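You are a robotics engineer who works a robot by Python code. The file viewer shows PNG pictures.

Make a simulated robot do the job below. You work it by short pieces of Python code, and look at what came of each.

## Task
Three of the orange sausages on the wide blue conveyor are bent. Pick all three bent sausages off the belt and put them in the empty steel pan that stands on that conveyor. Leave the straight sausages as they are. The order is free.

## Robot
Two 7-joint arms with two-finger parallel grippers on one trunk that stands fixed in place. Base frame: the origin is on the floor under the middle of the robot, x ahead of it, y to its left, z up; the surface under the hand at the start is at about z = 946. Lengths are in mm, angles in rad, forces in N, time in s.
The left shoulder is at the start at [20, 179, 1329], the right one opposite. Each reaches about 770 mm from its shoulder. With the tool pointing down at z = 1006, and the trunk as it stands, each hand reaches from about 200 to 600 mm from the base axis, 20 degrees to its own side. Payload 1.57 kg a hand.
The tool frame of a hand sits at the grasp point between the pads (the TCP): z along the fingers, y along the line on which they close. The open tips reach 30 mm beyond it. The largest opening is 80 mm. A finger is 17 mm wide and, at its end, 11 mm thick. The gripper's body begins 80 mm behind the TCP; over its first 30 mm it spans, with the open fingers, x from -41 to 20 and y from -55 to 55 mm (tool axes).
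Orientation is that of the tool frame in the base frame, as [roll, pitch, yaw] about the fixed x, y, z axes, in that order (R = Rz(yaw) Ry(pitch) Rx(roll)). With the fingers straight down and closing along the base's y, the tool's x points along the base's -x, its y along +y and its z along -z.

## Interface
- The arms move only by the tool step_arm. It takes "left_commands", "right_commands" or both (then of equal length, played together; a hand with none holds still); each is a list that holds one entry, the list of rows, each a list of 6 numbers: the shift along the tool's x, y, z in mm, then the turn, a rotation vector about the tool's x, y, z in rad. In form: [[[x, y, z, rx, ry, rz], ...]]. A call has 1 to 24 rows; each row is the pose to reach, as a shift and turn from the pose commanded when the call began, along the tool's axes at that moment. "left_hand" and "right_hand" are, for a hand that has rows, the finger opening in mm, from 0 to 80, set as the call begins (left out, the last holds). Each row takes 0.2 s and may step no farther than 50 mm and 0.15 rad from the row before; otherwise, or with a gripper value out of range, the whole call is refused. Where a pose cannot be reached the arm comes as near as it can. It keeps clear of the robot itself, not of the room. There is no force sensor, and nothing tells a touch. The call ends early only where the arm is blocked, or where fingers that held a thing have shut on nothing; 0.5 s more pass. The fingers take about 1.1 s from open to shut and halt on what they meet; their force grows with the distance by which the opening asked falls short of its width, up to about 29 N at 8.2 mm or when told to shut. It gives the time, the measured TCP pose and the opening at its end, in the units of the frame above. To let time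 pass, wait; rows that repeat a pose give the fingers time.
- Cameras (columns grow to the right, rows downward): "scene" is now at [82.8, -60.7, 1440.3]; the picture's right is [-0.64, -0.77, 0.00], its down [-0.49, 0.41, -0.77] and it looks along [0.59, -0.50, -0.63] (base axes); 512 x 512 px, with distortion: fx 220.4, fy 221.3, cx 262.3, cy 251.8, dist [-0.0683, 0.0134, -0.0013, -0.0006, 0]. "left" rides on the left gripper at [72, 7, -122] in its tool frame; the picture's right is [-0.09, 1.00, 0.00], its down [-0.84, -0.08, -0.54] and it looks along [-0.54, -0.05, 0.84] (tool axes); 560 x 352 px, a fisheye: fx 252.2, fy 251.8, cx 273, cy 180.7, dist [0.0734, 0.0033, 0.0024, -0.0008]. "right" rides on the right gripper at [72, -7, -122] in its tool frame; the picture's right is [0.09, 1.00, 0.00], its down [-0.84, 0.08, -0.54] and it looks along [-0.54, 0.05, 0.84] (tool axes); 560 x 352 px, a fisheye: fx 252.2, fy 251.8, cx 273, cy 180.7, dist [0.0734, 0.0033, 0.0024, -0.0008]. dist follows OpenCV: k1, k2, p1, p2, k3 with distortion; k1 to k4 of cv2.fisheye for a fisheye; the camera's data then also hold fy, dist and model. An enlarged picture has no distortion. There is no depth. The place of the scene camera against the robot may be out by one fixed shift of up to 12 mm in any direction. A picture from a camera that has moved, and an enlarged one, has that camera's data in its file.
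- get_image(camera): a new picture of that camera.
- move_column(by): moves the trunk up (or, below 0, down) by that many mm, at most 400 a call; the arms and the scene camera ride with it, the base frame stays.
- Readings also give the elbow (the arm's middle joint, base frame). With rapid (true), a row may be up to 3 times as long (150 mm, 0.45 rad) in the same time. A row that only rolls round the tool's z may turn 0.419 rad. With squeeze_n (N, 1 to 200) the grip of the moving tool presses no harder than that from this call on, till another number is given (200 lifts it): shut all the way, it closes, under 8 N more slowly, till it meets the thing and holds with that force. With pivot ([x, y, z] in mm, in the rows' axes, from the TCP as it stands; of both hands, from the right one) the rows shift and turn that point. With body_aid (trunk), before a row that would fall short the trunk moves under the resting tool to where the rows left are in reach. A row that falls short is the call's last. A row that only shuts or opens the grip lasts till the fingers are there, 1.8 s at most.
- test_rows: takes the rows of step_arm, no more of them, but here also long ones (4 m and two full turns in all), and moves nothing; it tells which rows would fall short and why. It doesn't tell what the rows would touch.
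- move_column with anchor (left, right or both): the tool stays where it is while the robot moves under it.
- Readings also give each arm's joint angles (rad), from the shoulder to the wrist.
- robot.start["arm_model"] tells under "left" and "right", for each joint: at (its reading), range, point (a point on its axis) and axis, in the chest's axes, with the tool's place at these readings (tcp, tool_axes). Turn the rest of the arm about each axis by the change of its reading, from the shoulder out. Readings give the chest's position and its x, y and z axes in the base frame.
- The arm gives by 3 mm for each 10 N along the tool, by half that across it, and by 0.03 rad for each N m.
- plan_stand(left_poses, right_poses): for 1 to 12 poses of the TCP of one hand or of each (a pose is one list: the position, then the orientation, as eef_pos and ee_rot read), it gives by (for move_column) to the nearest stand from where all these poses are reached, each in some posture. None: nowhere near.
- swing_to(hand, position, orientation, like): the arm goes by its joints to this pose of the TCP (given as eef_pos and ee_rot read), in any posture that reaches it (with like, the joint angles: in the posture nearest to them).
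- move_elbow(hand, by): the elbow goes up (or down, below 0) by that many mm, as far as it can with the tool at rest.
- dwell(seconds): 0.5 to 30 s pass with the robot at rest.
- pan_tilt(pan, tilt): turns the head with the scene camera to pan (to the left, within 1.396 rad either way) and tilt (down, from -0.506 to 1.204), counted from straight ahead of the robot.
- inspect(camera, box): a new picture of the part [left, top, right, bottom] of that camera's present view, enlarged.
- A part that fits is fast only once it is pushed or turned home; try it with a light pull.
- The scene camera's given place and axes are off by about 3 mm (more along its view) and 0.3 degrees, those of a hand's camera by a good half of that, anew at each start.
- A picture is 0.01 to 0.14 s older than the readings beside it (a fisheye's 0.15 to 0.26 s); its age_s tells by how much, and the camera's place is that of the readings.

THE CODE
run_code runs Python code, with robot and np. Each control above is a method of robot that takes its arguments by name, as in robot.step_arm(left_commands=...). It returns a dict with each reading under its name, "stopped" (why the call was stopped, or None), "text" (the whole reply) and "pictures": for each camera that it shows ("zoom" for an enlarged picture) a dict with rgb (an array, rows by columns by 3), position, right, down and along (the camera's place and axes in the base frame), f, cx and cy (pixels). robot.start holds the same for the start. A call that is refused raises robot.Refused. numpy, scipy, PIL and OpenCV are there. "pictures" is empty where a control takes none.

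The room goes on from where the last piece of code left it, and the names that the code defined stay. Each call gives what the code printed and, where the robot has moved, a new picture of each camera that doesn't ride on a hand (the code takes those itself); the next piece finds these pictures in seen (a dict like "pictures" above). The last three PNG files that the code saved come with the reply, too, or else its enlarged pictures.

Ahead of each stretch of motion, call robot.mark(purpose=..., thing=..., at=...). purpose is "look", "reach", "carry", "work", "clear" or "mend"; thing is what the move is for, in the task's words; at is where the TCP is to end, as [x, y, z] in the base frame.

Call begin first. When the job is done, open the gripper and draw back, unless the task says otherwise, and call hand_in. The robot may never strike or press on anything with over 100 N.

Request:
begin()

```text
The code runs in /workdir/runs/start0.
t: 0.0
left_eef_pos: [435.1, 6.7, 1257.6]
left_ee_rot: [-3.141, 0.0, -3.14]
left_grip_width: 79.9
left_joint angles: [1.88, 0.276, -1.55, 1.365, -1.299, 1.731, -2.026]
left_elbow: [294.2, 234.0, 1416.6]
right_eef_pos: [243.8, -317.8, 1241.3]
right_ee_rot: [-3.14, 0.002, -3.141]
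right_grip_width: 79.8
right_joint angles: [0.77, 1.531, -0.255, 2.264, -1.246, 1.979, -2.361]
right_elbow: [50.9, -468.0, 1334.7]
trunk travel left (down, up): [-383.0, 187.0]
chest position: [-0.8, -0.4, 1328.2]
chest axes: [[1.0, 0.0002, 0.0], [-0.0002, 1.0, 0.0], [0.0, 0.0, 1.0]]
head pan, tilt: [-0.695, 0.686]
at 0 s; pictures: scene
```

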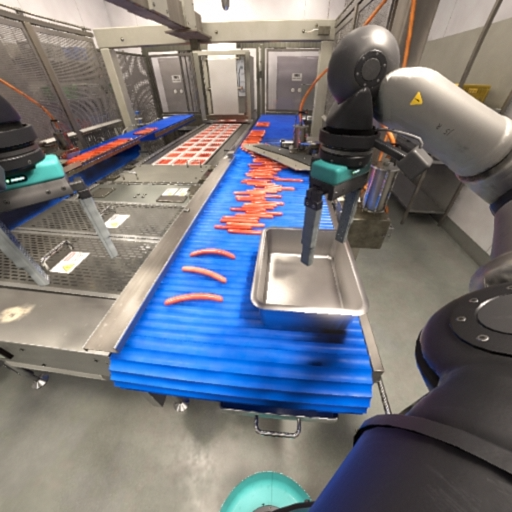

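```python
from PIL import Image
print(robot.start.keys())
print(robot.start['arm_model'])
p=robot.start['pictures']['scene']
print({k:v for k,v in p.items() if k!='rgb'})
def sv(p,n,s=1):
    im=Image.fromarray(np.asarray(p['rgb']).astype(np.uint8))
    if s!=1: im=im.resize((int(im.width*s),int(im.height*s)),Image.LANCZOS)
    im.save(n)
z=robot.inspect(camera='scene',box=[140,210,290,360]); z1=z['pictures']['zoom']; sv(z1,'z1.png')
print(z['text']);print({k:v for k,v in z1.items() if k!='rgb'})
r=robot.get_image(camera='right')['pictures']['right']; sv(r,'r.png',2)
l=robot.get_image(camera='left')['pictures']['left']; sv(l,'l.png',2)
print({k:v for k,v in r.items() if k!='rgb'})
```

```text
dict_keys(['stopped', 'text', 't', 'left_eef_pos', 'left_ee_rot', 'left_grip_width', 'left_joint angles', 'left_elbow', 'right_eef_pos', 'right_ee_rot', 'right_grip_width', 'right_joint angles', 'right_elbow', 'trunk travel left (down, up)', 'chest position', 'chest axes', 'head pan, tilt', 'pictures', 'arm_model'])
{'left': {'at': [1.87989, 0.27541, -1.54968, 1.36432, -1.29818, 1.73206, -2.02703], 'range': [[-1.15192, 2.96706], [-0.40143, 2.56563], [-2.56563, 2.56563], [0.03491, 2.51327], [-2.86234, 2.86234], [-2.00713, 2.00713], [-3.00197, 3.00197]], 'point': [[20.0, 113.2, 0.0], [20.0, 179.2, 0.0], [100.1, 203.0, 25.6], [294.1, 231.2, 88.2], [355.5, 168.1, 109.5], [435.0, 6.2, 138.9], [435.0, 6.2, 83.9]], 'axis': [[0.0, -1.0, 0.0], [-0.3043, 0.0, 0.9526], [-0.9167, -0.272, -0.2928], [0.3096, -0.0202, -0.9506], [-0.4351, 0.8859, -0.1606], [0.8976, 0.4408, -0.0003], [0.0002, 0.0002, 1.0]], 'slides': [False, False, False, False, False, False, False], 'tcp': [434.9, 6.1, -71.1], 'tool_axes': [[-1.0, -0.0003, 0.0002], [-0.0003, 1.0, -0.0002], [-0.0002, -0.0002, -1.0]]}, 'right': {'at':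 [0.76952, 1.53118, -0.25569, 2.26369, -1.24686, 1.97833, -2.36126], 'range': [[-1.15192, 2.96706], [-0.40143, 2.56563], [-2.56563, 2.56563], [0.03491, 2.51327], [-2.86234, 2.86234], [-2.00713, 2.00713], [-3.00197, 3.00197]], 'point': [[20.0, -113.2, 0.0], [20.0, -179.2, 0.0], [22.4, -266.5, -2.5], [52.7, -469.9, 5.6], [125.1, -435.9, 48.0], [244.4, -317.8, 120.5], [244.4, -317.8, 65.5]], 'axis': [[0.0, -1.0, 0.0], [-0.7183, 0.0, -0.6957], [0.0276, -0.9992, -0.0285], [-0.491, -0.0383, 0.8703], [0.6523, 0.646, 0.3964], [-0.7037, 0.7105, 0.0], [0.0, 0.0, -1.0]], 'slides': [False, False, False, False, False, False, False], 'tcp': [244.4, -317.8, -89.5], 'tool_axes': [[-1.0, -0.0003, 0.0], [-0.0003, 1.0, 0.0], [0.0, 0.0, -1.0]]}}
{'position': array([  82.8,  -60.7, 1440.3]), 'right': array([-0.6403, -0.7681,  0.    ]), 'down': array([-0.487 ,  0.406 , -0.7733]), 'along': array([ 0.594 , -0.4951, -0.6341]), 'f': 220.4, 'cx': 262.3, 'cy': 251.8, 'fy': 221.3, 'dist': array([-0.0683,  0.0134, -0.0013, -0.0006,  0.    ]), 'model': 'radial', 'age_s': 0.037}
3.30 times; it has an f, cx and cy of its own
{'position': array([  82.8,  -60.7, 1440.3]), 'right': array([-0.6403, -0.7681,  0.    ]), 'down': array([-0.487 ,  0.406 , -0.7733]), 'along': array([ 0.594 , -0.4951, -0.6341]), 'f': 727.5, 'cx': 418.6, 'cy': 141.2, 'age_s': 0.037}
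{'position': array([ 173.5, -324.5, 1360. ]), 'right': array([-9.270e-02,  9.957e-01,  1.000e-04]), 'down': array([0.837 , 0.0778, 0.5417]), 'along': array([ 0.5394,  0.0503, -0.8406]), 'f': 252.2, 'cx': 273.0, 'cy': 180.7, 'fy': 251.8, 'dist': array([ 0.0734,  0.0033,  0.0024, -0.0008]), 'model': 'fisheye', 'age_s': 0.256}
at 0 s; pictures: z1.png, r.png, l.png
```

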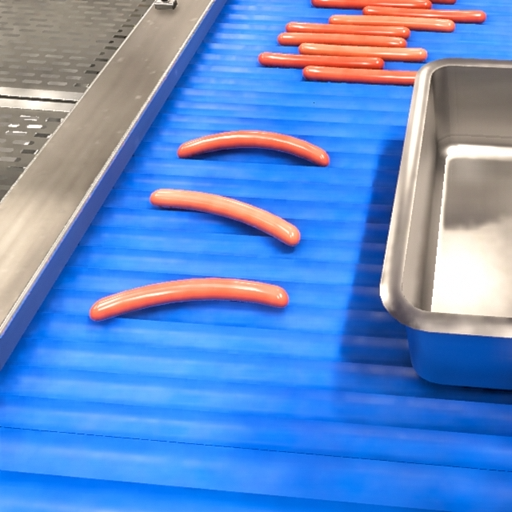

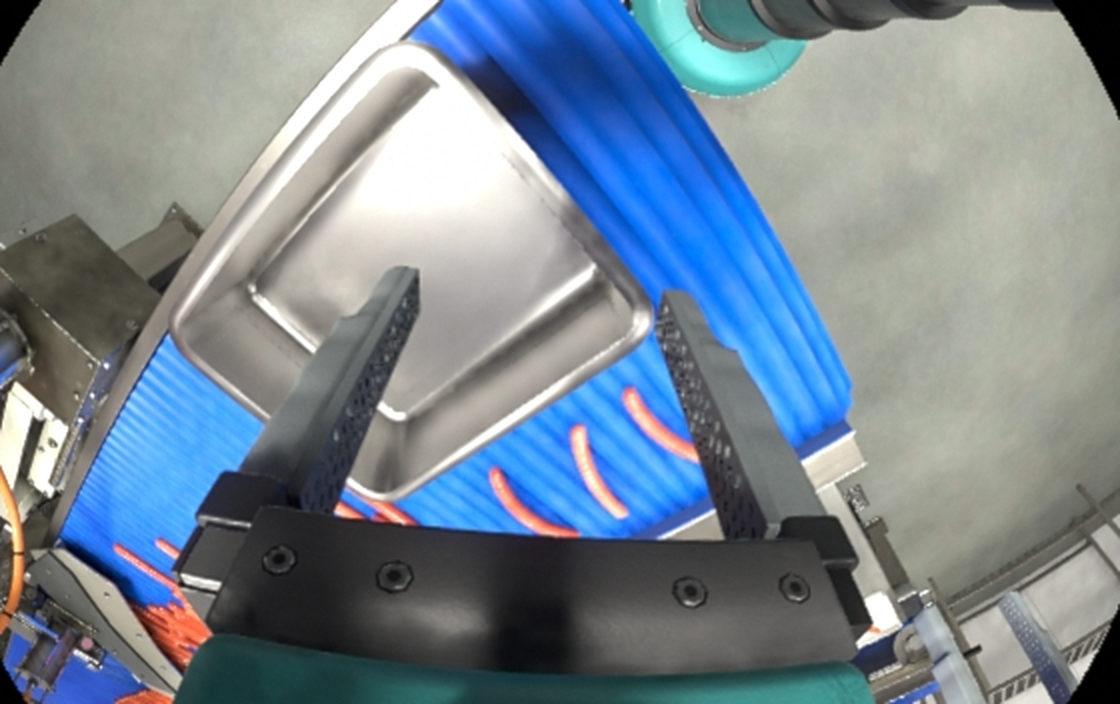

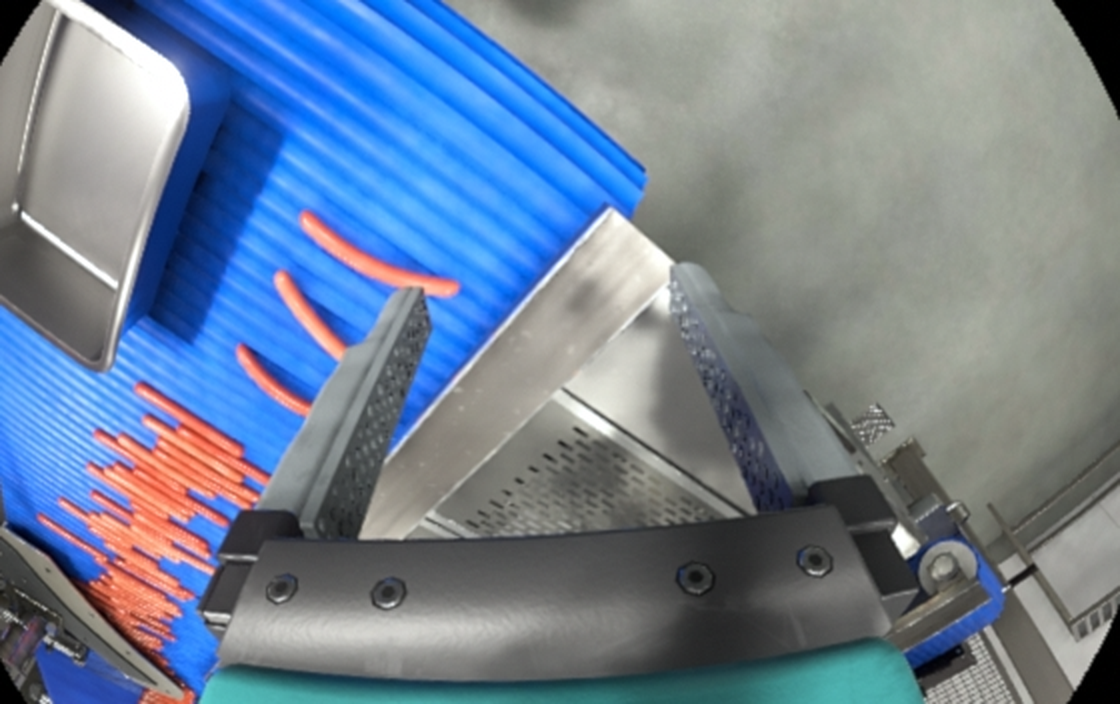

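```python
import cv2
from scipy.spatial.transform import Rotation as Rot
def ray(p,u,v):
    K=np.array([[p['f'],0,p['cx']],[0,p.get('fy',p['f']),p['cy']],[0,0,1.]])
    pt=np.array([[[u,v]]],float)
    m=p.get('model')
    if m=='fisheye': x,y=cv2.fisheye.undistortPoints(pt,K,np.array(p['dist'],float)).ravel()
    elif m=='radial': x,y=cv2.undistortPointsIter(pt,K,np.array(p['dist'],float),None,None,(3,100,1e-9)).ravel()
    else: x,y=(u-p['cx'])/p['f'],(v-p['cy'])/p['f']
    d=x*np.array(p['right'])+y*np.array(p['down'])+np.array(p['along'])
    return np.array(p['position'],float),d/np.linalg.norm(d)
def proj(p,P):
    P=np.atleast_2d(P).astype(float)-p['position']
    c=np.stack([P@p['right'],P@p['down'],P@p['along']],1)
    K=np.array([[p['f'],0,p['cx']],[0,p.get('fy',p['f']),p['cy']],[0,0,1.]])
    m=p.get('model')
    if m=='fisheye': return cv2.fisheye.projectPoints(c[None],np.zeros(3),np.zeros(3),K,np.array(p['dist'],float))[0].reshape(-1,2)
    return cv2.projectPoints(c,np.zeros(3),np.zeros(3),K,np.array(p['dist'],float) if m=='radial' else np.zeros(5))[0].reshape(-1,2)
def tri(*rs):
    A=np.zeros((3,3));b=np.zeros(3)
    for o,d in rs:
        M=np.eye(3)-np.outer(d,d);A+=M;b+=M@o
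    X=np.linalg.solve(A,b)
    return X.round(1),[round(float(np.linalg.norm(np.cross(X-o,d))),1) for o,d in rs]
def onz(p,u,v,z):
    o,d=ray(p,u,v);return (o+d*(z-o[2])/d[2]).round(1)
print('A right end',tri(ray(z1,281,298),ray(r,631/2,396/2),ray(l,308/2,219/2)))
print('A left end',tri(ray(z1,98,312),ray(l,452/2,288/2)))
print('B right end',tri(ray(z1,292,237),ray(r,579/2,433/2),ray(l,283/2,278/2)))
print('B left end',tri(ray(z1,158,198),ray(r,621/2,512/2)))
print('C right end',tri(ray(z1,323,159),ray(r,497/2,475/2),ray(l,244/2,351/2)))
z2=robot.inspect(camera='scene',box=[235,205,385,355])['pictures']['zoom']; sv(z2,'z2.png',2)
z3=robot.inspect(camera='scene',box=[205,140,305,240])['pictures']['zoom']; sv(z3,'z3.png',2)
z4=robot.inspect(camera='scene',box=[157,232,243,318])['pictures']['zoom']; sv(z4,'z4.png',2)
```

```text
A right end (array([ 461.1, -215.6,  955.3]), [8.7, 5.7, 3.6])
A left end (array([560.1, -98.8, 929. ]), [0.3, 0.3])
B right end (array([ 515. , -260.8,  954.5]), [8.2, 5.3, 3.3])
B left end (array([ 630. , -191.4,  961.8]), [4.1, 4.1])
C right end (array([ 593.5, -345.8,  948.8]), [9.1, 5.3, 4.2])
at 0 s; pictures: z2.png, z3.png, z4.png
```

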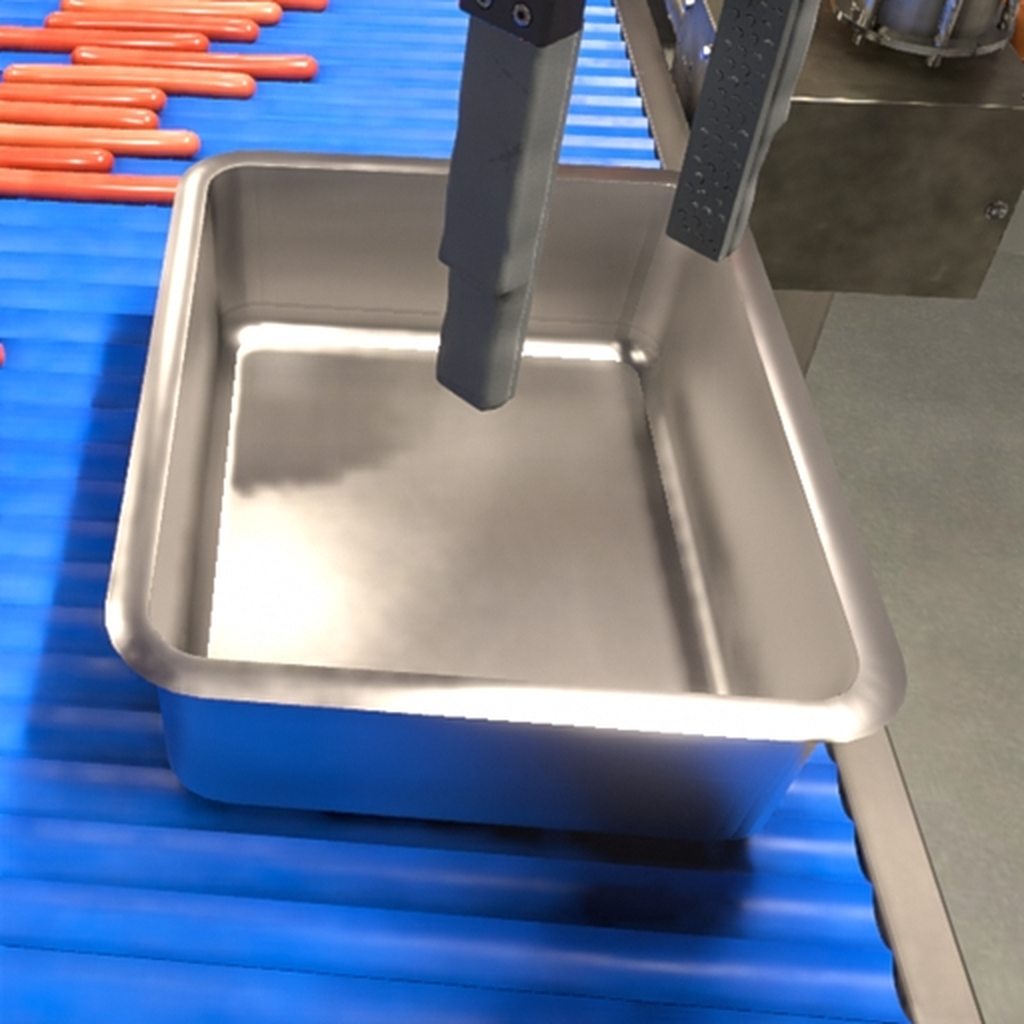

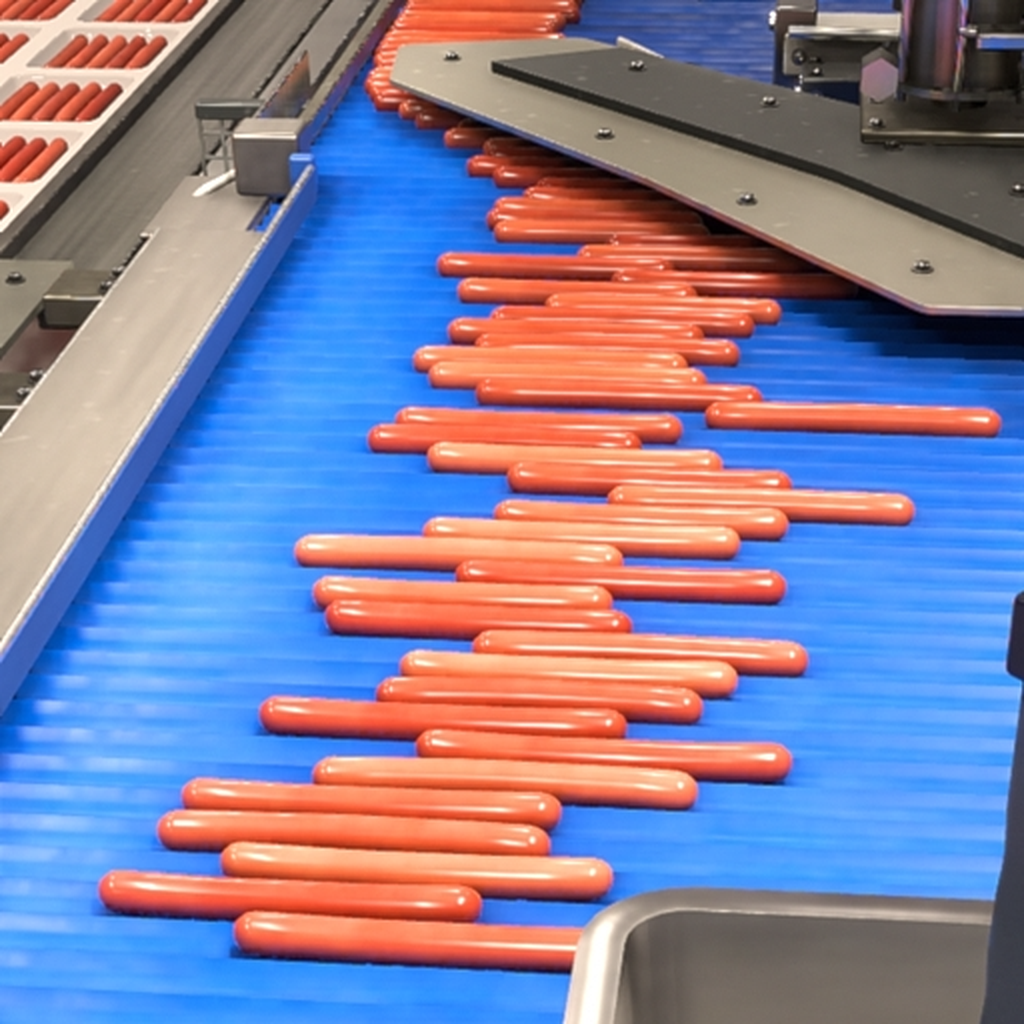

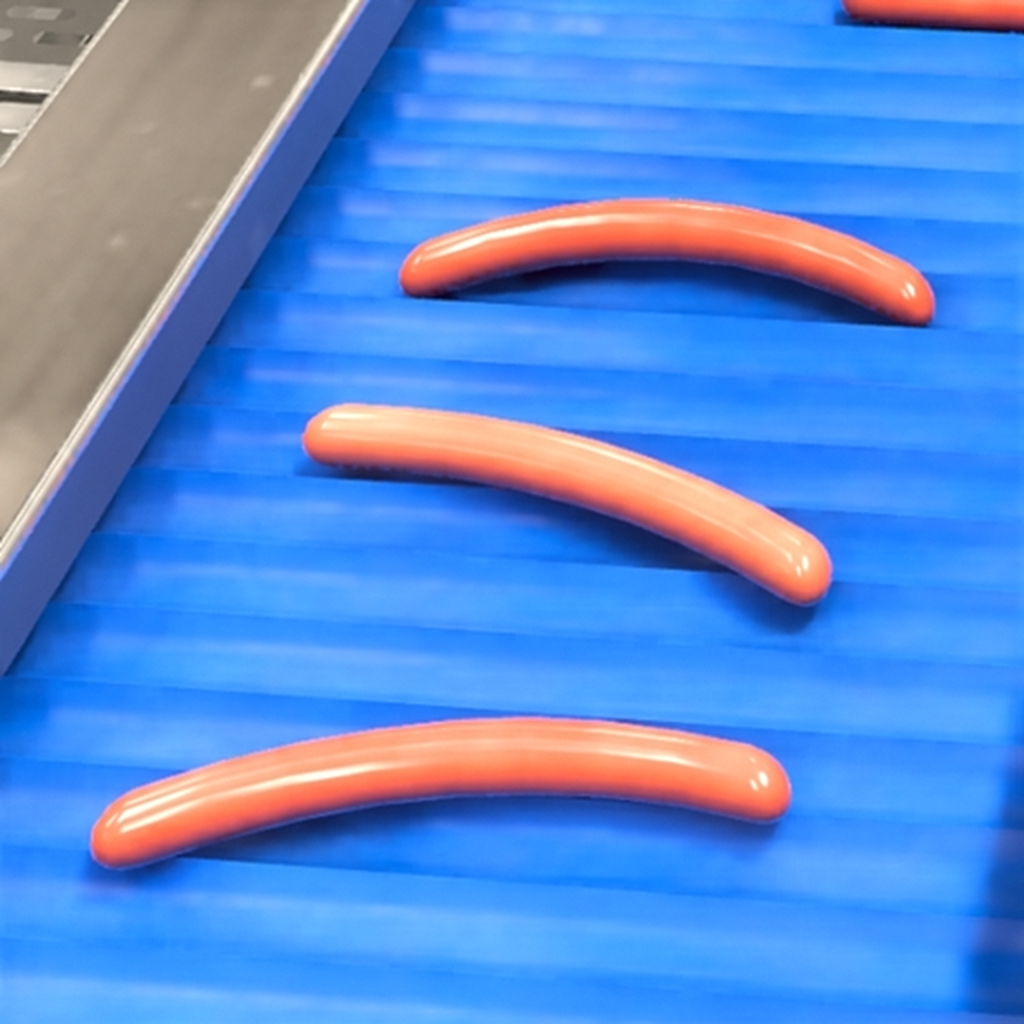

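```python
rz=robot.inspect(camera='right',box=[232,170,362,300])['pictures']['zoom']; sv(rz,'rz.png',2)
lz=robot.inspect(camera='left',box=[105,85,245,225])['pictures']['zoom']; sv(lz,'lz.png',2)
print(rz['rgb'].shape,{k:v for k,v in rz.items() if k!='rgb'})
print(lz['rgb'].shape,{k:v for k,v in lz.items() if k!='rgb'})
```

```text
(560, 560, 3) {'position': array([ 173.5, -324.5, 1360. ]), 'right': array([-9.270e-02,  9.957e-01,  1.000e-04]), 'down': array([0.837 , 0.0778, 0.5417]), 'along': array([ 0.5394,  0.0503, -0.8406]), 'f': 990.2, 'cx': 173.6, 'cy': 43.5, 'age_s': 0.256}
(560, 560, 3) {'position': array([ 365. ,   11.9, 1380.6]), 'right': array([9.040e-02, 9.959e-01, 8.000e-04]), 'down': array([ 0.8376, -0.0764,  0.541 ]), 'along': array([ 0.5388, -0.0483, -0.841 ]), 'f': 827.7, 'cx': 652.1, 'cy': 382.5, 'age_s': 0.179}
at 0 s; pictures: rz.png, lz.png
```

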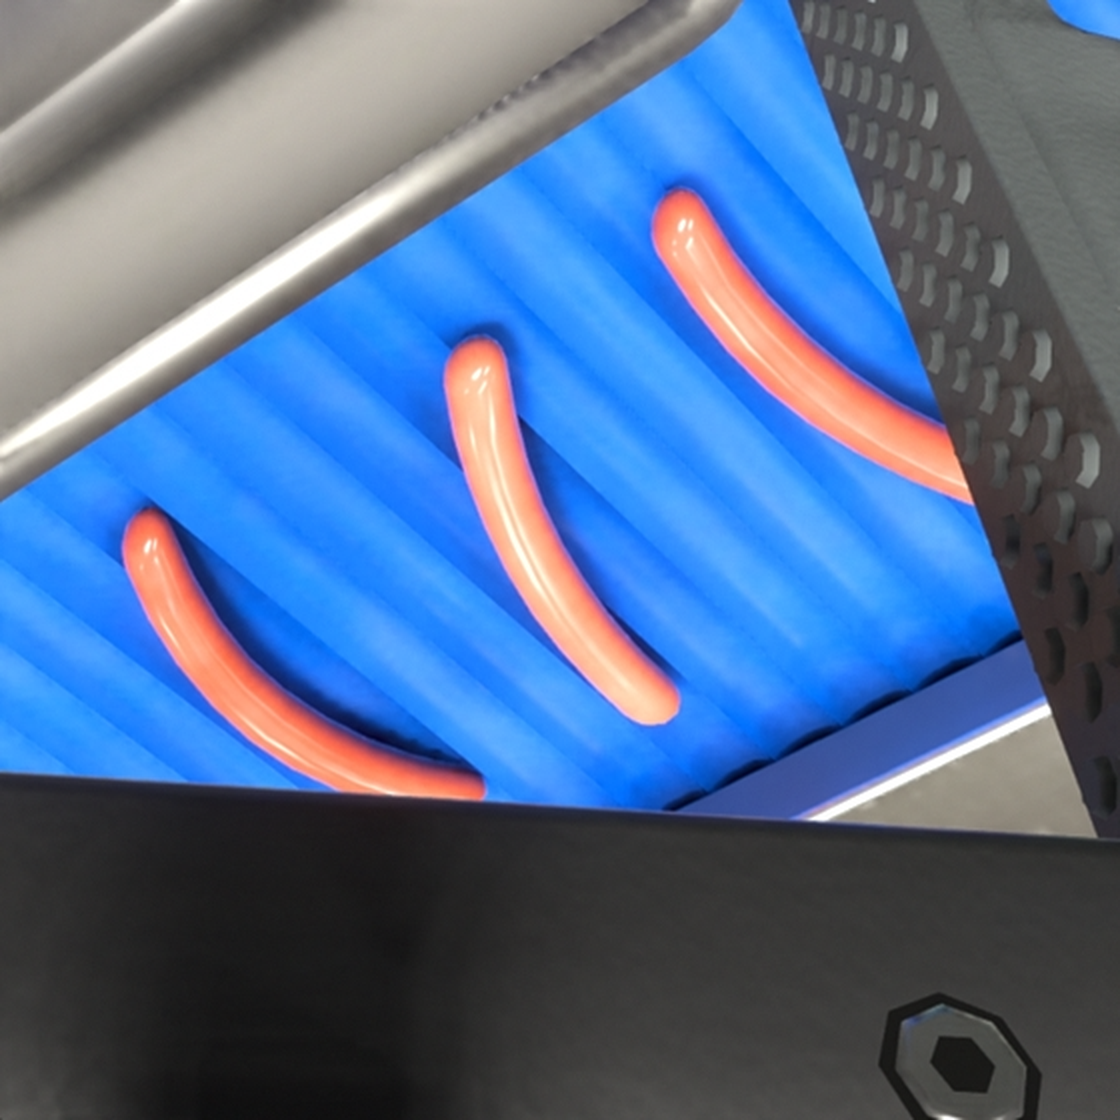

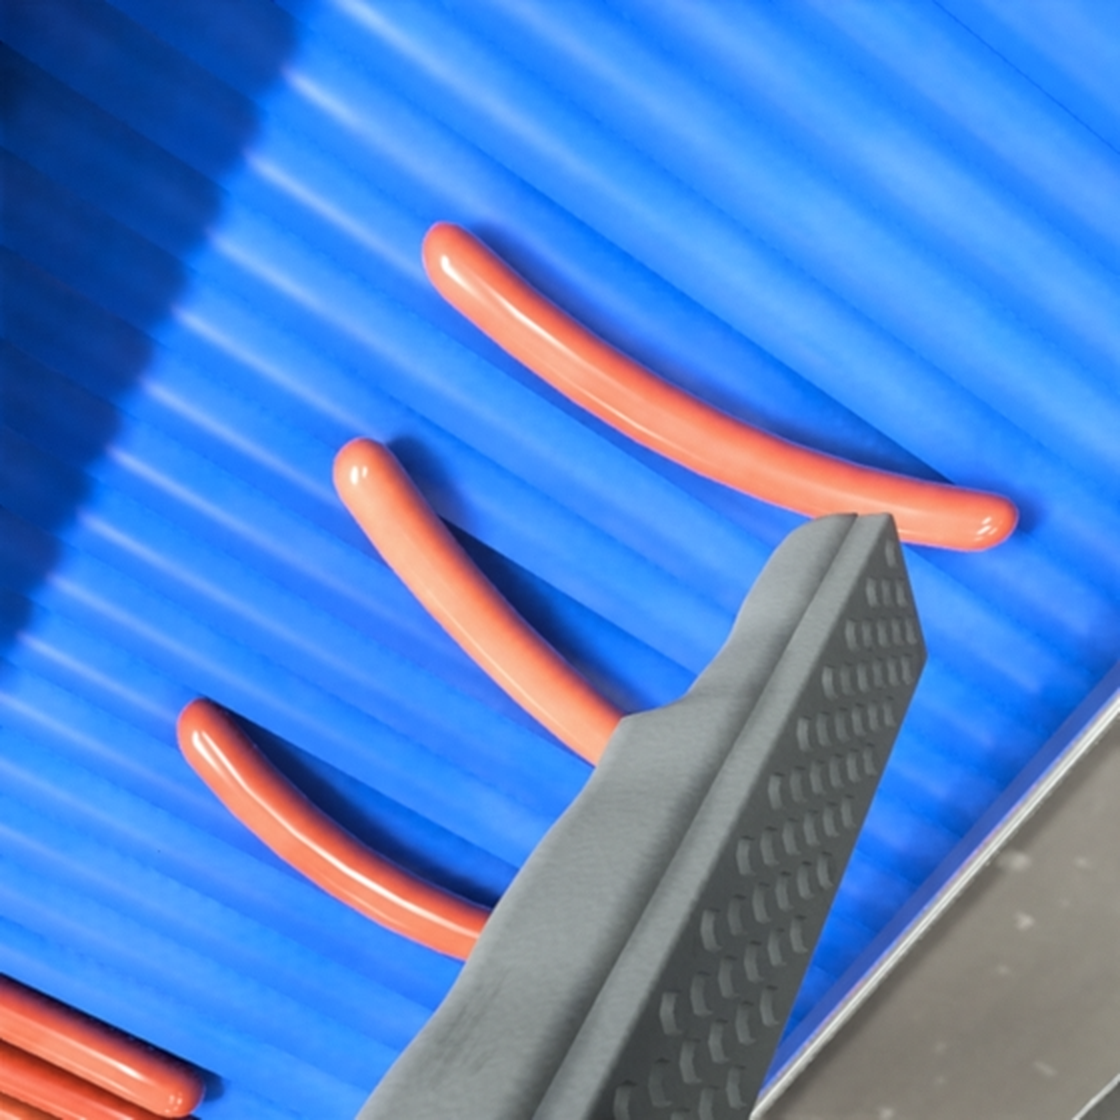

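```python
from scipy.optimize import least_squares
def r2(p,u,v): return ray(p,(u+.5)/2-.5,(v+.5)/2-.5)
obs={'Ar':[(z4,752,784),(rz,684,222),(lz,452,254)],
     'Al':[(z4,126,834),(lz,985,521)],
     'Br':[(z4,797,570),(rz,477,369),(lz,364,469)],
     'Bl':[(z4,334,435),(rz,650,697)],
     'Cr':[(z4,906,298),(rz,150,538),(lz,205,727)]}
for k,o in obs.items():
    if len(o)==3: print(k,tri(*[r2(*a) for a in o[1:]]))
def res(x):
    s=x[:3];out=[]
    for i,(k,o) in enumerate(obs.items()):
        X=x[3+3*i:6+3*i]
        for a in o:
            oo,d=r2(*a)
            if a[0] is z4: oo=oo+s
            out+=list(np.cross(X-oo,d))
    return np.r_[out,s*0.1]
x0=np.r_[np.zeros(3),np.concatenate([tri(*[r2(*a) for a in o])[0] for o in obs.values()])]
sol=least_squares(res,x0); print(sol.x[:3].round(1)); print(sol.x[3:].reshape(-1,3).round(1)); print(np.abs(sol.fun).max())
# fingers of right hand in scene
for sy in (1,-1):
    for dx in (-8.5,8.5):
        P=np.array([243.8+dx,-317.8+sy*40,1241.3-30])
        q=dict(z2); q['position']=z2['position']+sol.x[:3]
        print(P,(proj(z2,P)*2).round(),(proj(q,P)*2).round())
```

```text
Ar (array([ 462.5, -212.6,  959.7]), [0.1, 0.1])
Br (array([ 516.6, -258.1,  958.5]), [0.1, 0.1])
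Cr (array([ 594.7, -342.7,  952.1]), [0.7, 0.7])
[9.9 4.6 1.8]
[[ 462.6 -212.5  960. ]
 [ 549.2  -94.2  953.8]
 [ 516.6 -258.1  958.4]
 [ 643.4 -188.7  955.4]
 [ 594.6 -342.9  952.1]]
0.994735746735193
[ 235.3 -277.8 1211.3] [[476. 379.]] [[520. 398.]]
[ 252.3 -277.8 1211.3] [[423. 343.]] [[465. 361.]]
[ 235.3 -357.8 1211.3] [[679. 249.]] [[720. 265.]]
[ 252.3 -357.8 1211.3] [[626. 220.]] [[666. 236.]]
at 0 s; pictures: none, as the robot has not moved
```

```python
SH=sol.x[:3].copy()
def fix(p):
    q=dict(p); q['position']=np.array(p['position'])+SH; return q
z4f=fix(z4); z2f=fix(z2); z3f=fix(z3)
from scipy import ndimage as ndi
def mask(p):
    a=np.asarray(p['rgb']).astype(int)
    m=(a[...,0]>a[...,2]+25)&(a[...,0]>150)&(a[...,0]>a[...,1]+20)
    m=ndi.binary_fill_holes(ndi.binary_closing(m,iterations=2))
    return m
def comp(p,u,v):
    lab,n=ndi.label(mask(p)); k=lab[int(v),int(u)]; assert k>0; return lab==k
def edge(p,m):
    a=np.asarray(p['rgb']).astype(int)
    blue=(a[...,2]>a[...,0]+40)
    near=ndi.binary_dilation(blue,iterations=3)
    c=max(cv2.findContours(m.astype(np.uint8),cv2.RETR_EXTERNAL,cv2.CHAIN_APPROX_NONE)[0],key=len)[:,0]
    c=c[near[c[:,1],c[:,0]]]
    return c[::3]
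def curve(x,n=60):
    a,m,b=x[:3],x[3:6],x[6:9]
    t=np.linspace(-1,1,n)[:,None]
    return m+(b-a)/2*t+((a+b)/2-m)*t*t
def fit(views,x0):
    R=[]
    for p,u,v in views:
        e=edge(p,comp(p,u,v))
        R.append((np.array(p['position'],float),np.array([ray(p,*q)[1] for q in e])))
    def f(x):
        C=curve(x,200);out=[]
        for o,D in R:
            V=C-o; d2=(V*V).sum(1)[None]-(D@V.T)**2
            out.append(np.sqrt(np.maximum(d2.min(1),1e-9))-x[9])
        a,m,b=x[:3],x[3:6],x[6:9]
        out.append([np.linalg.norm(a-m)-np.linalg.norm(b-m)])
        return np.concatenate(out)
    s=least_squares(f,x0,loss='soft_l1')
    return s.x,np.sqrt(np.mean(s.fun**2))
S={}
ini={'A':[(752,784),(440,762),(126,834)],'B':[(797,570),(575,472),(334,435)],'C':[(906,298),(665,230),(426,272)]}
vw={'A':[(z4f,220,385),(rz,400,190),(lz,350,220)],'B':[(z4f,287,240),(rz,262,265),(lz,235,305)],'C':[(z4f,332,120),(rz,125,350),(lz,160,432)]}
for k in 'ABC':
    x0=np.r_[np.concatenate([onz(z4f,u/2,v/2,957) for u,v in ini[k]]),9]
    x,e=fit(vw[k],x0); S[k]=x
    d=x[6:9]-x[:3]
    print(k,x.round(1),round(e,2),'dir',np.degrees(np.arctan2(d[1],d[0])).round(1),'len',np.linalg.norm(d).round(1))
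pz=robot.inspect(camera='right',box=[75,5,335,265])['pictures']['zoom']; sv(pz,'pz.png',2)
pl=robot.inspect(camera='left',box=[0,0,200,200])['pictures']['zoom']; sv(pl,'pl.png',2)
```

```text
A [ 464.2 -213.1  958.7  518.4 -162.7  957.5  548.8  -94.9  955.1    7.7] 0.41 dir 54.4 len 145.4
B [ 517.2 -258.5  958.5  585.2 -232.5  959.3  643.7 -189.1  954.8    7.9] 0.38 dir 28.8 len 144.3
C [ 594.9 -343.   953.4  656.8 -303.4  961.7  695.6 -240.9  952.     7.5] 0.62 dir 45.4 len 143.4
at 0 s; pictures: pz.png, pl.png
```

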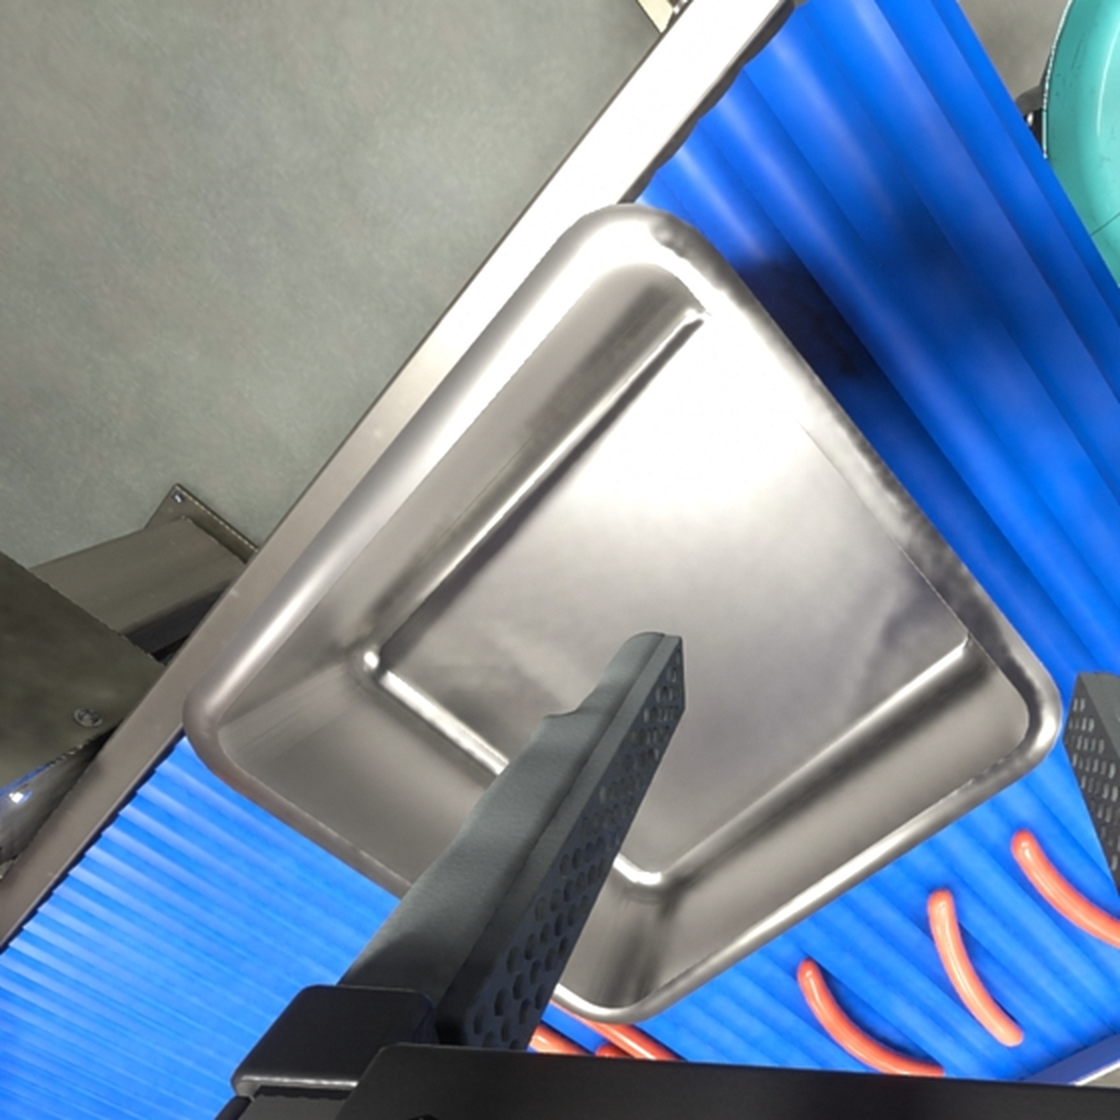

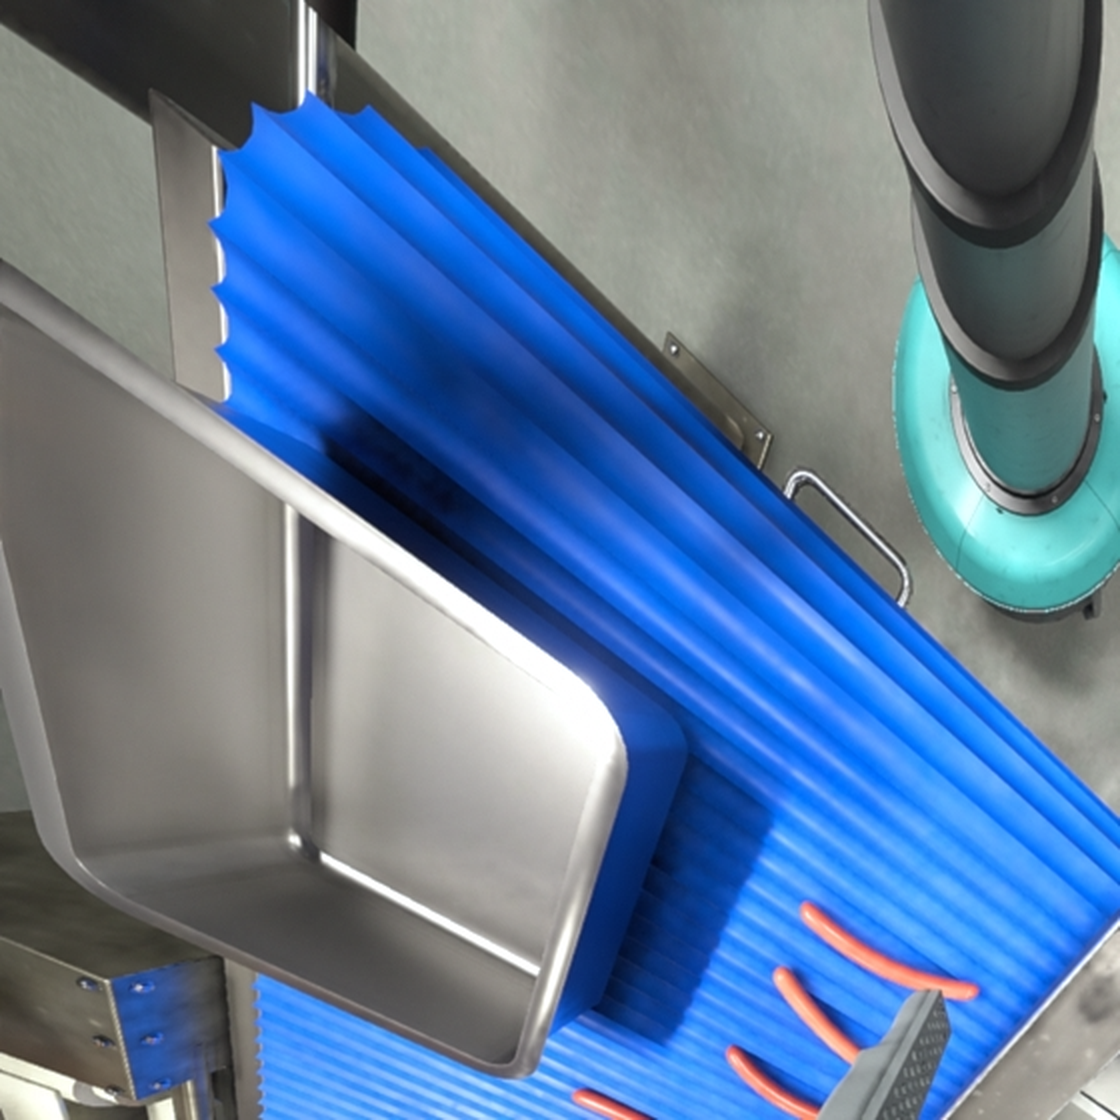

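```python
# outer rim edge points: (pic,u,v,side) sides: 0 near,1 left(+y side),2 far,3 right
rim=[(z2f,300,706,0),(z2f,500,722,0),(z2f,750,739,0),(z2f,118,530,1),(z2f,152,320,1),(z2f,170,220,1),(z2f,300,152,2),(z2f,420,158,2),(z2f,620,167,2),(z2f,806,380,3),(z2f,880,570,3),
     (pz,800,357,0),(pz,1000,608,0),(pz,900,866,1),(pz,750,962,1),(pz,300,832,2),(pz,380,880,2),(pz,300,510,3),(pz,500,296,3),
     (pl,100,325,0),(pl,400,545,0),(pl,600,870,1),(pl,565,990,1),(pl,300,994,2),(pl,420,1048,2),(pl,20,770,3)]
def f(x):
    c=x[:2];z=x[2];th=x[3];L,W=x[4:6]
    a=np.array([np.cos(th),np.sin(th)]);b=np.array([-a[1],a[0]]);o=[]
    for p,u,v,s in rim:
        oo,d=r2(p,u,v);P=(oo+d*(z-oo[2])/d[2])[:2]-c
        o.append([P@a+L/2,P@b-W/2,P@a-L/2,P@b+W/2][s])
    return o
s=least_squares(f,[330,-450,1050,-0.75,325,265]);print(s.x.round(2),np.round(s.fun,1))
PAN=s.x
print('bottom far right corner',tri(r2(z2f,637,355),r2(pz,370,660),r2(pl,295,840)))
print('bottom far left corner',tri(r2(z2f,245,335),r2(pz,650,878)))
print('outer bottom near edge',onz(z2f,150,406,950),onz(z2f,350,420,950))
# top-down orthophoto
def ortho(p,z,x0=380,x1=780,y0=-420,y1=-20,s=2.5):
    xs=np.arange(x1,x0,-1/s);ys=np.arange(y1,y0,-1/s)
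    X,Y=np.meshgrid(xs,ys,indexing='ij')
    uv=proj(p,np.stack([X.ravel(),Y.ravel(),np.full(X.size,z)],1)).astype(np.float32).reshape(*X.shape,2)
    return cv2.remap(np.asarray(p['rgb']).astype(np.uint8),uv[...,0],uv[...,1],cv2.INTER_CUBIC)
Image.fromarray(ortho(z4f,950)).save('o1.png');Image.fromarray(ortho(rz,950)).save('o2.png');Image.fromarray(ortho(lz,950)).save('o3.png')
```

```text
[ 3.54260e+02 -4.27010e+02  1.04995e+03 -7.90000e-01  3.25570e+02
  2.69680e+02] [-1.  -0.9  0.4 -2.4 -1.  -1.1 -1.1 -0.8  0.6  1.5 -1.1  1.6 -0.1  1.6
  1.5 -3.1 -6.1 -4.1  1.9  0.2 -0.3 -0.3  1.7  5.5  4.9  1.9]
bottom far right corner (array([ 372. , -584.5,  964.2]), [0.7, 0.6, 0.5])
bottom far left corner (array([ 510.9, -446. ,  961.8]), [0.3, 0.3])
outer bottom near edge [ 299.3 -285.7  950. ] [ 195.9 -391.7  950. ]
at 0 s; pictures: o1.png, o2.png, o3.png
```

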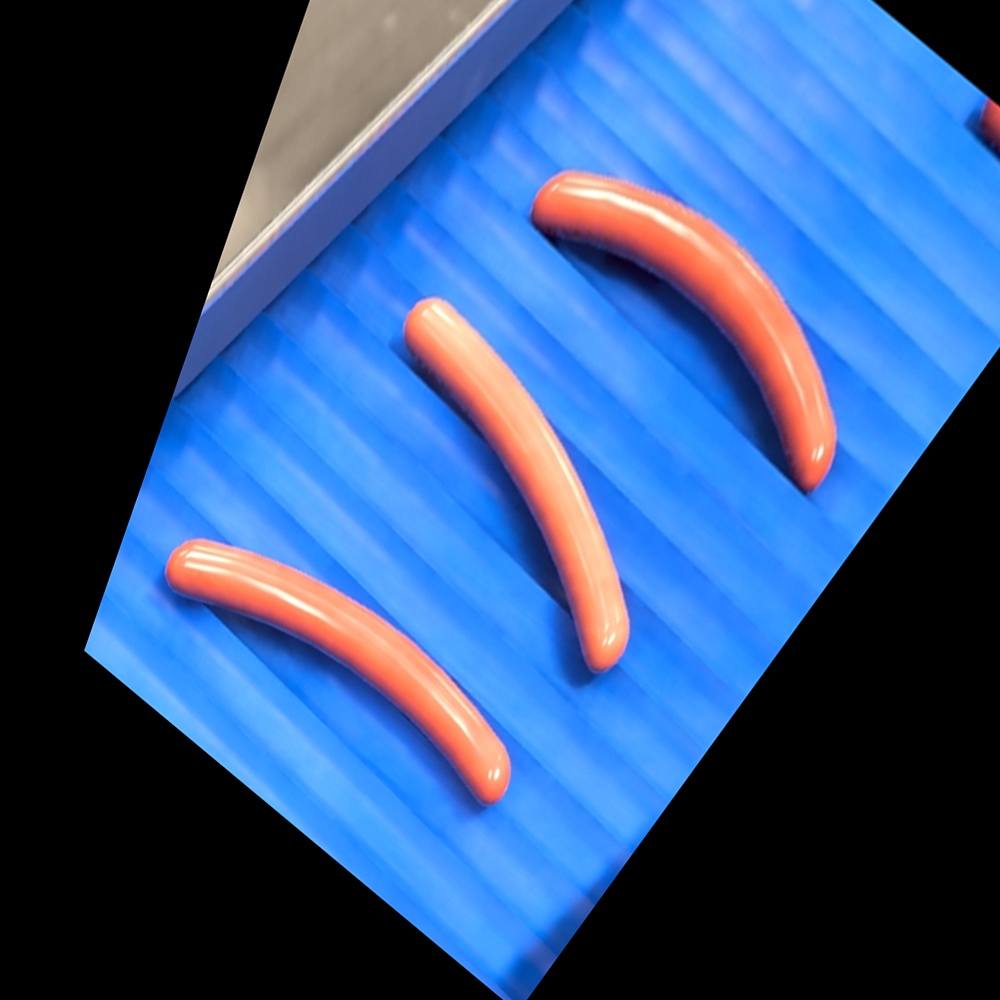

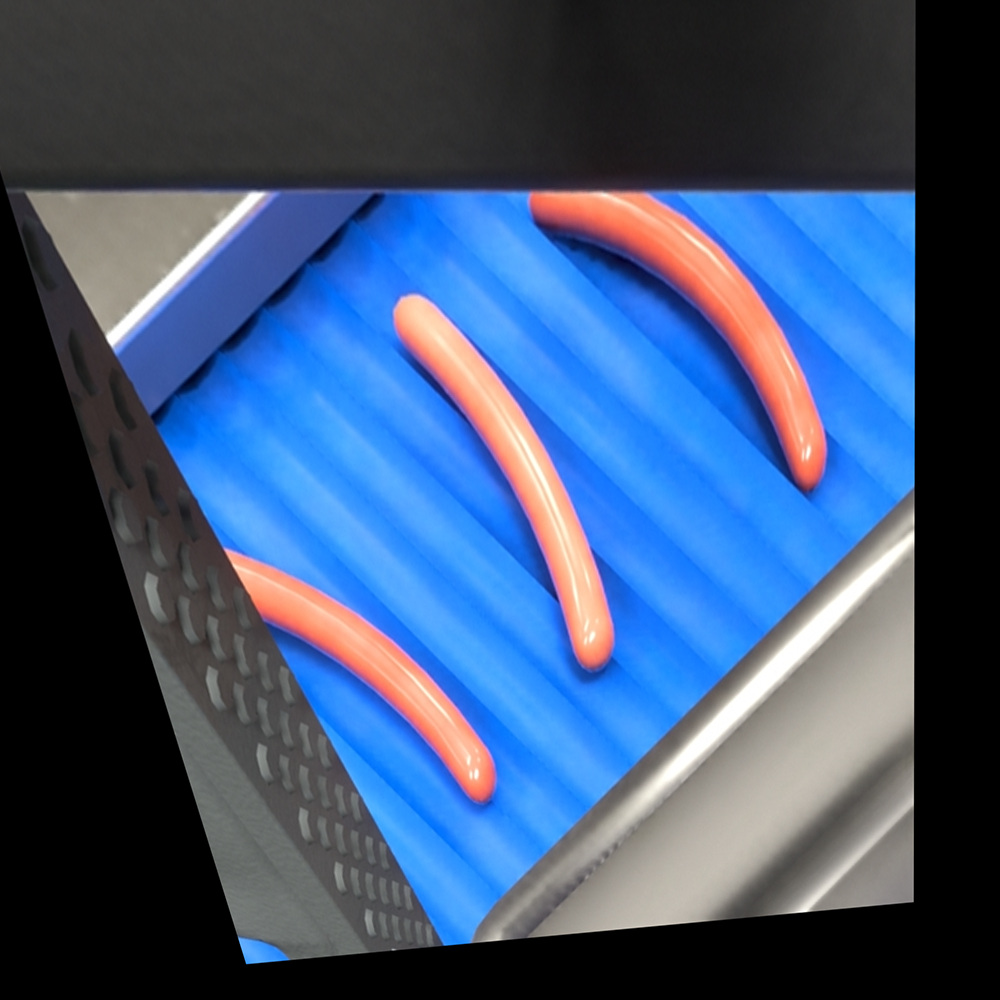

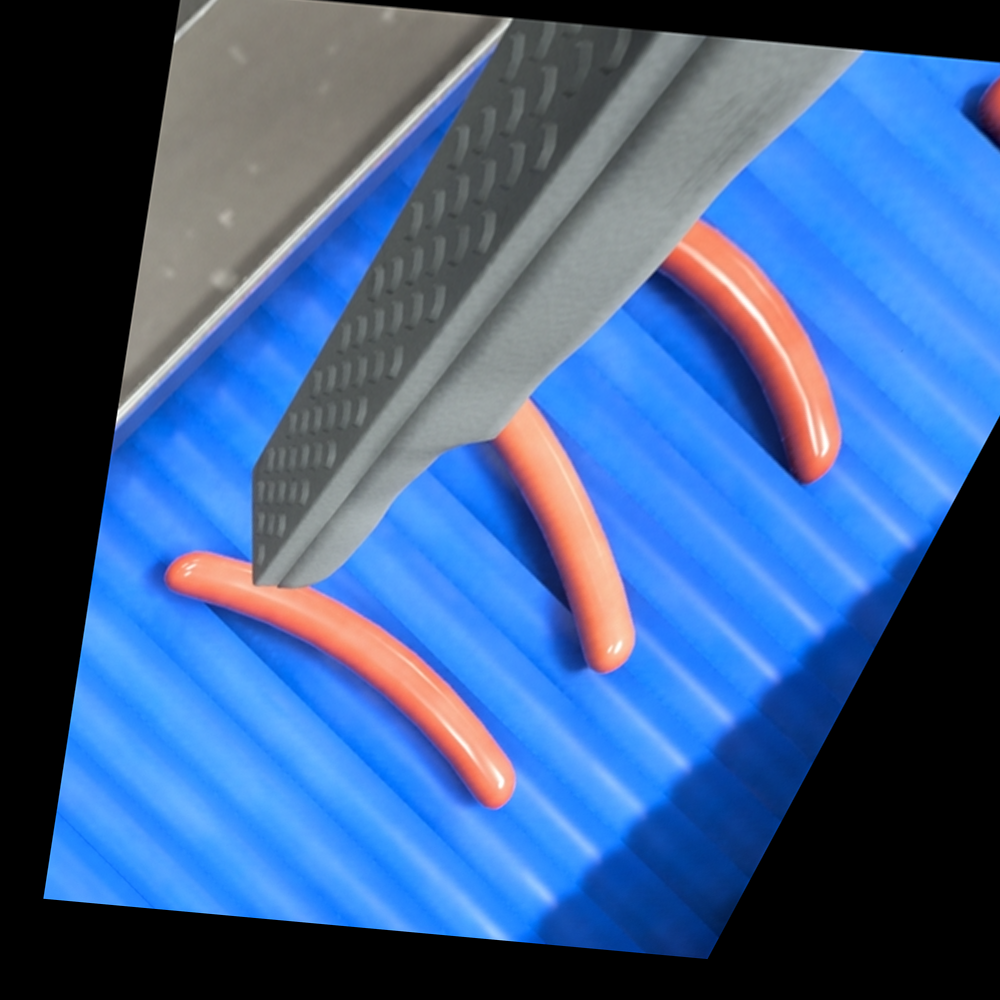

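```python
def Rtool(yaw,pitch=0,roll=0):
    # tool x along 'yaw' (deg); pitch: tips lean toward +x ; roll: tips lean toward tool +y (away from the robot)
    y=np.radians(yaw); X=np.array([np.cos(y),np.sin(y),0]);Z=np.array([0,0,-1.]);Y=np.cross(Z,X)
    return np.stack([X,Y,Z],1)@Rot.from_euler('x',-roll,degrees=True).as_matrix()@Rot.from_euler('y',pitch,degrees=True).as_matrix()
def pose(P,R): return [float(v) for v in np.r_[P,Rot.from_matrix(R).as_euler('xyz')]]
def cpt(x,t):
    a,m,b=x[:3],x[3:6],x[6:9]
    P=m+(b-a)/2*t+((a+b)/2-m)*t*t; T=(b-a)/2+2*t*((a+b)/2-m)
    return P,np.degrees(np.arctan2(T[1],T[0]))
AM=robot.start['arm_model']['right']
def fk(q,chest):
    T=np.eye(4);pts=[]
    for i in range(7):
        pts.append((T@np.r_[AM['point'][i],1])[:3]+chest)
        ax=np.array(AM['axis'][i]);ax=ax/np.linalg.norm(ax);pt=np.array(AM['point'][i])
        Rr=Rot.from_rotvec(ax*(q[i]-AM['at'][i])).as_matrix();M=np.eye(4);M[:3,:3]=Rr;M[:3,3]=pt-Rr@pt;T=T@M
    return (T@np.r_[AM['tcp'],1])[:3]+chest,T[:3,:3]@np.array(AM['tool_axes']).T,pts
G={}
for k,t,pi,ro in [('A',0,0,0),('B',0,12,0),('C',-0.2,24,12),('C',-0.15,26,12),('C',0,25,15),('C',-0.2,30,8),('C',-0.2,35,5)]:
    P,yaw=cpt(S[k],t);R=Rtool(yaw,pi,ro);T=P-R[:,2]*24;W=T-R[:,2]*210
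    print(k,t,pi,ro,T.round(1),round(yaw,1),R[:,2].round(2),'wrist',W.round(),[round(np.linalg.norm(W-[19,-179.6,1328+dz])) for dz in (0,-80,-110,-140)], robot.plan_stand(right_poses=[pose(T,R)])['text'])
hz=robot.inspect(camera='scene',box=[290,110,450,270])['pictures']['zoom']; sv(hz,'hz.png',2)
hl=robot.inspect(camera='scene',box=[0,150,150,300])['pictures']['zoom']; sv(hl,'hl.png',2)
```

```text
A 0 0 0 [ 518.4 -162.7  981.5] 54.4 [ 0.  0. -1.] wrist [ 518. -163. 1192.] [518, 503, 500, 500] by: -100.0
B 0 12 0 [ 580.9 -234.9  982.8] 28.8 [ 0.18  0.1  -0.98] wrist [ 543. -256. 1188.] [547, 532, 530, 529] by: -100.0
C -0.2 24 12 [ 635.9 -315.9  982.9] 40.2 [ 0.43  0.12 -0.89] wrist [ 545. -341. 1171.] [572, 555, 552, 550] by: None
C -0.15 26 12 [ 638.1 -314.4  982.7] 41.5 [ 0.45  0.15 -0.88] wrist [ 543. -346. 1167.] [573, 556, 552, 550] by: None
C 0 25 15 [ 645.7 -306.6  982.7] 45.4 [ 0.46  0.14 -0.88] wrist [ 548. -335. 1167.] [575, 558, 554, 552] by: None
C -0.2 30 8 [ 635.2 -318.7  982.1] 40.2 [ 0.46  0.23 -0.86] wrist [ 539. -367. 1162.] [577, 559, 555, 553] by: None
C -0.2 35 5 [ 634.6 -320.7  981.1] 40.2 [ 0.48  0.32 -0.82] wrist [ 533. -387. 1152.] [581, 562, 558, 555] by: None
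at 0 s; pictures: scene, hz.png, hl.png
```

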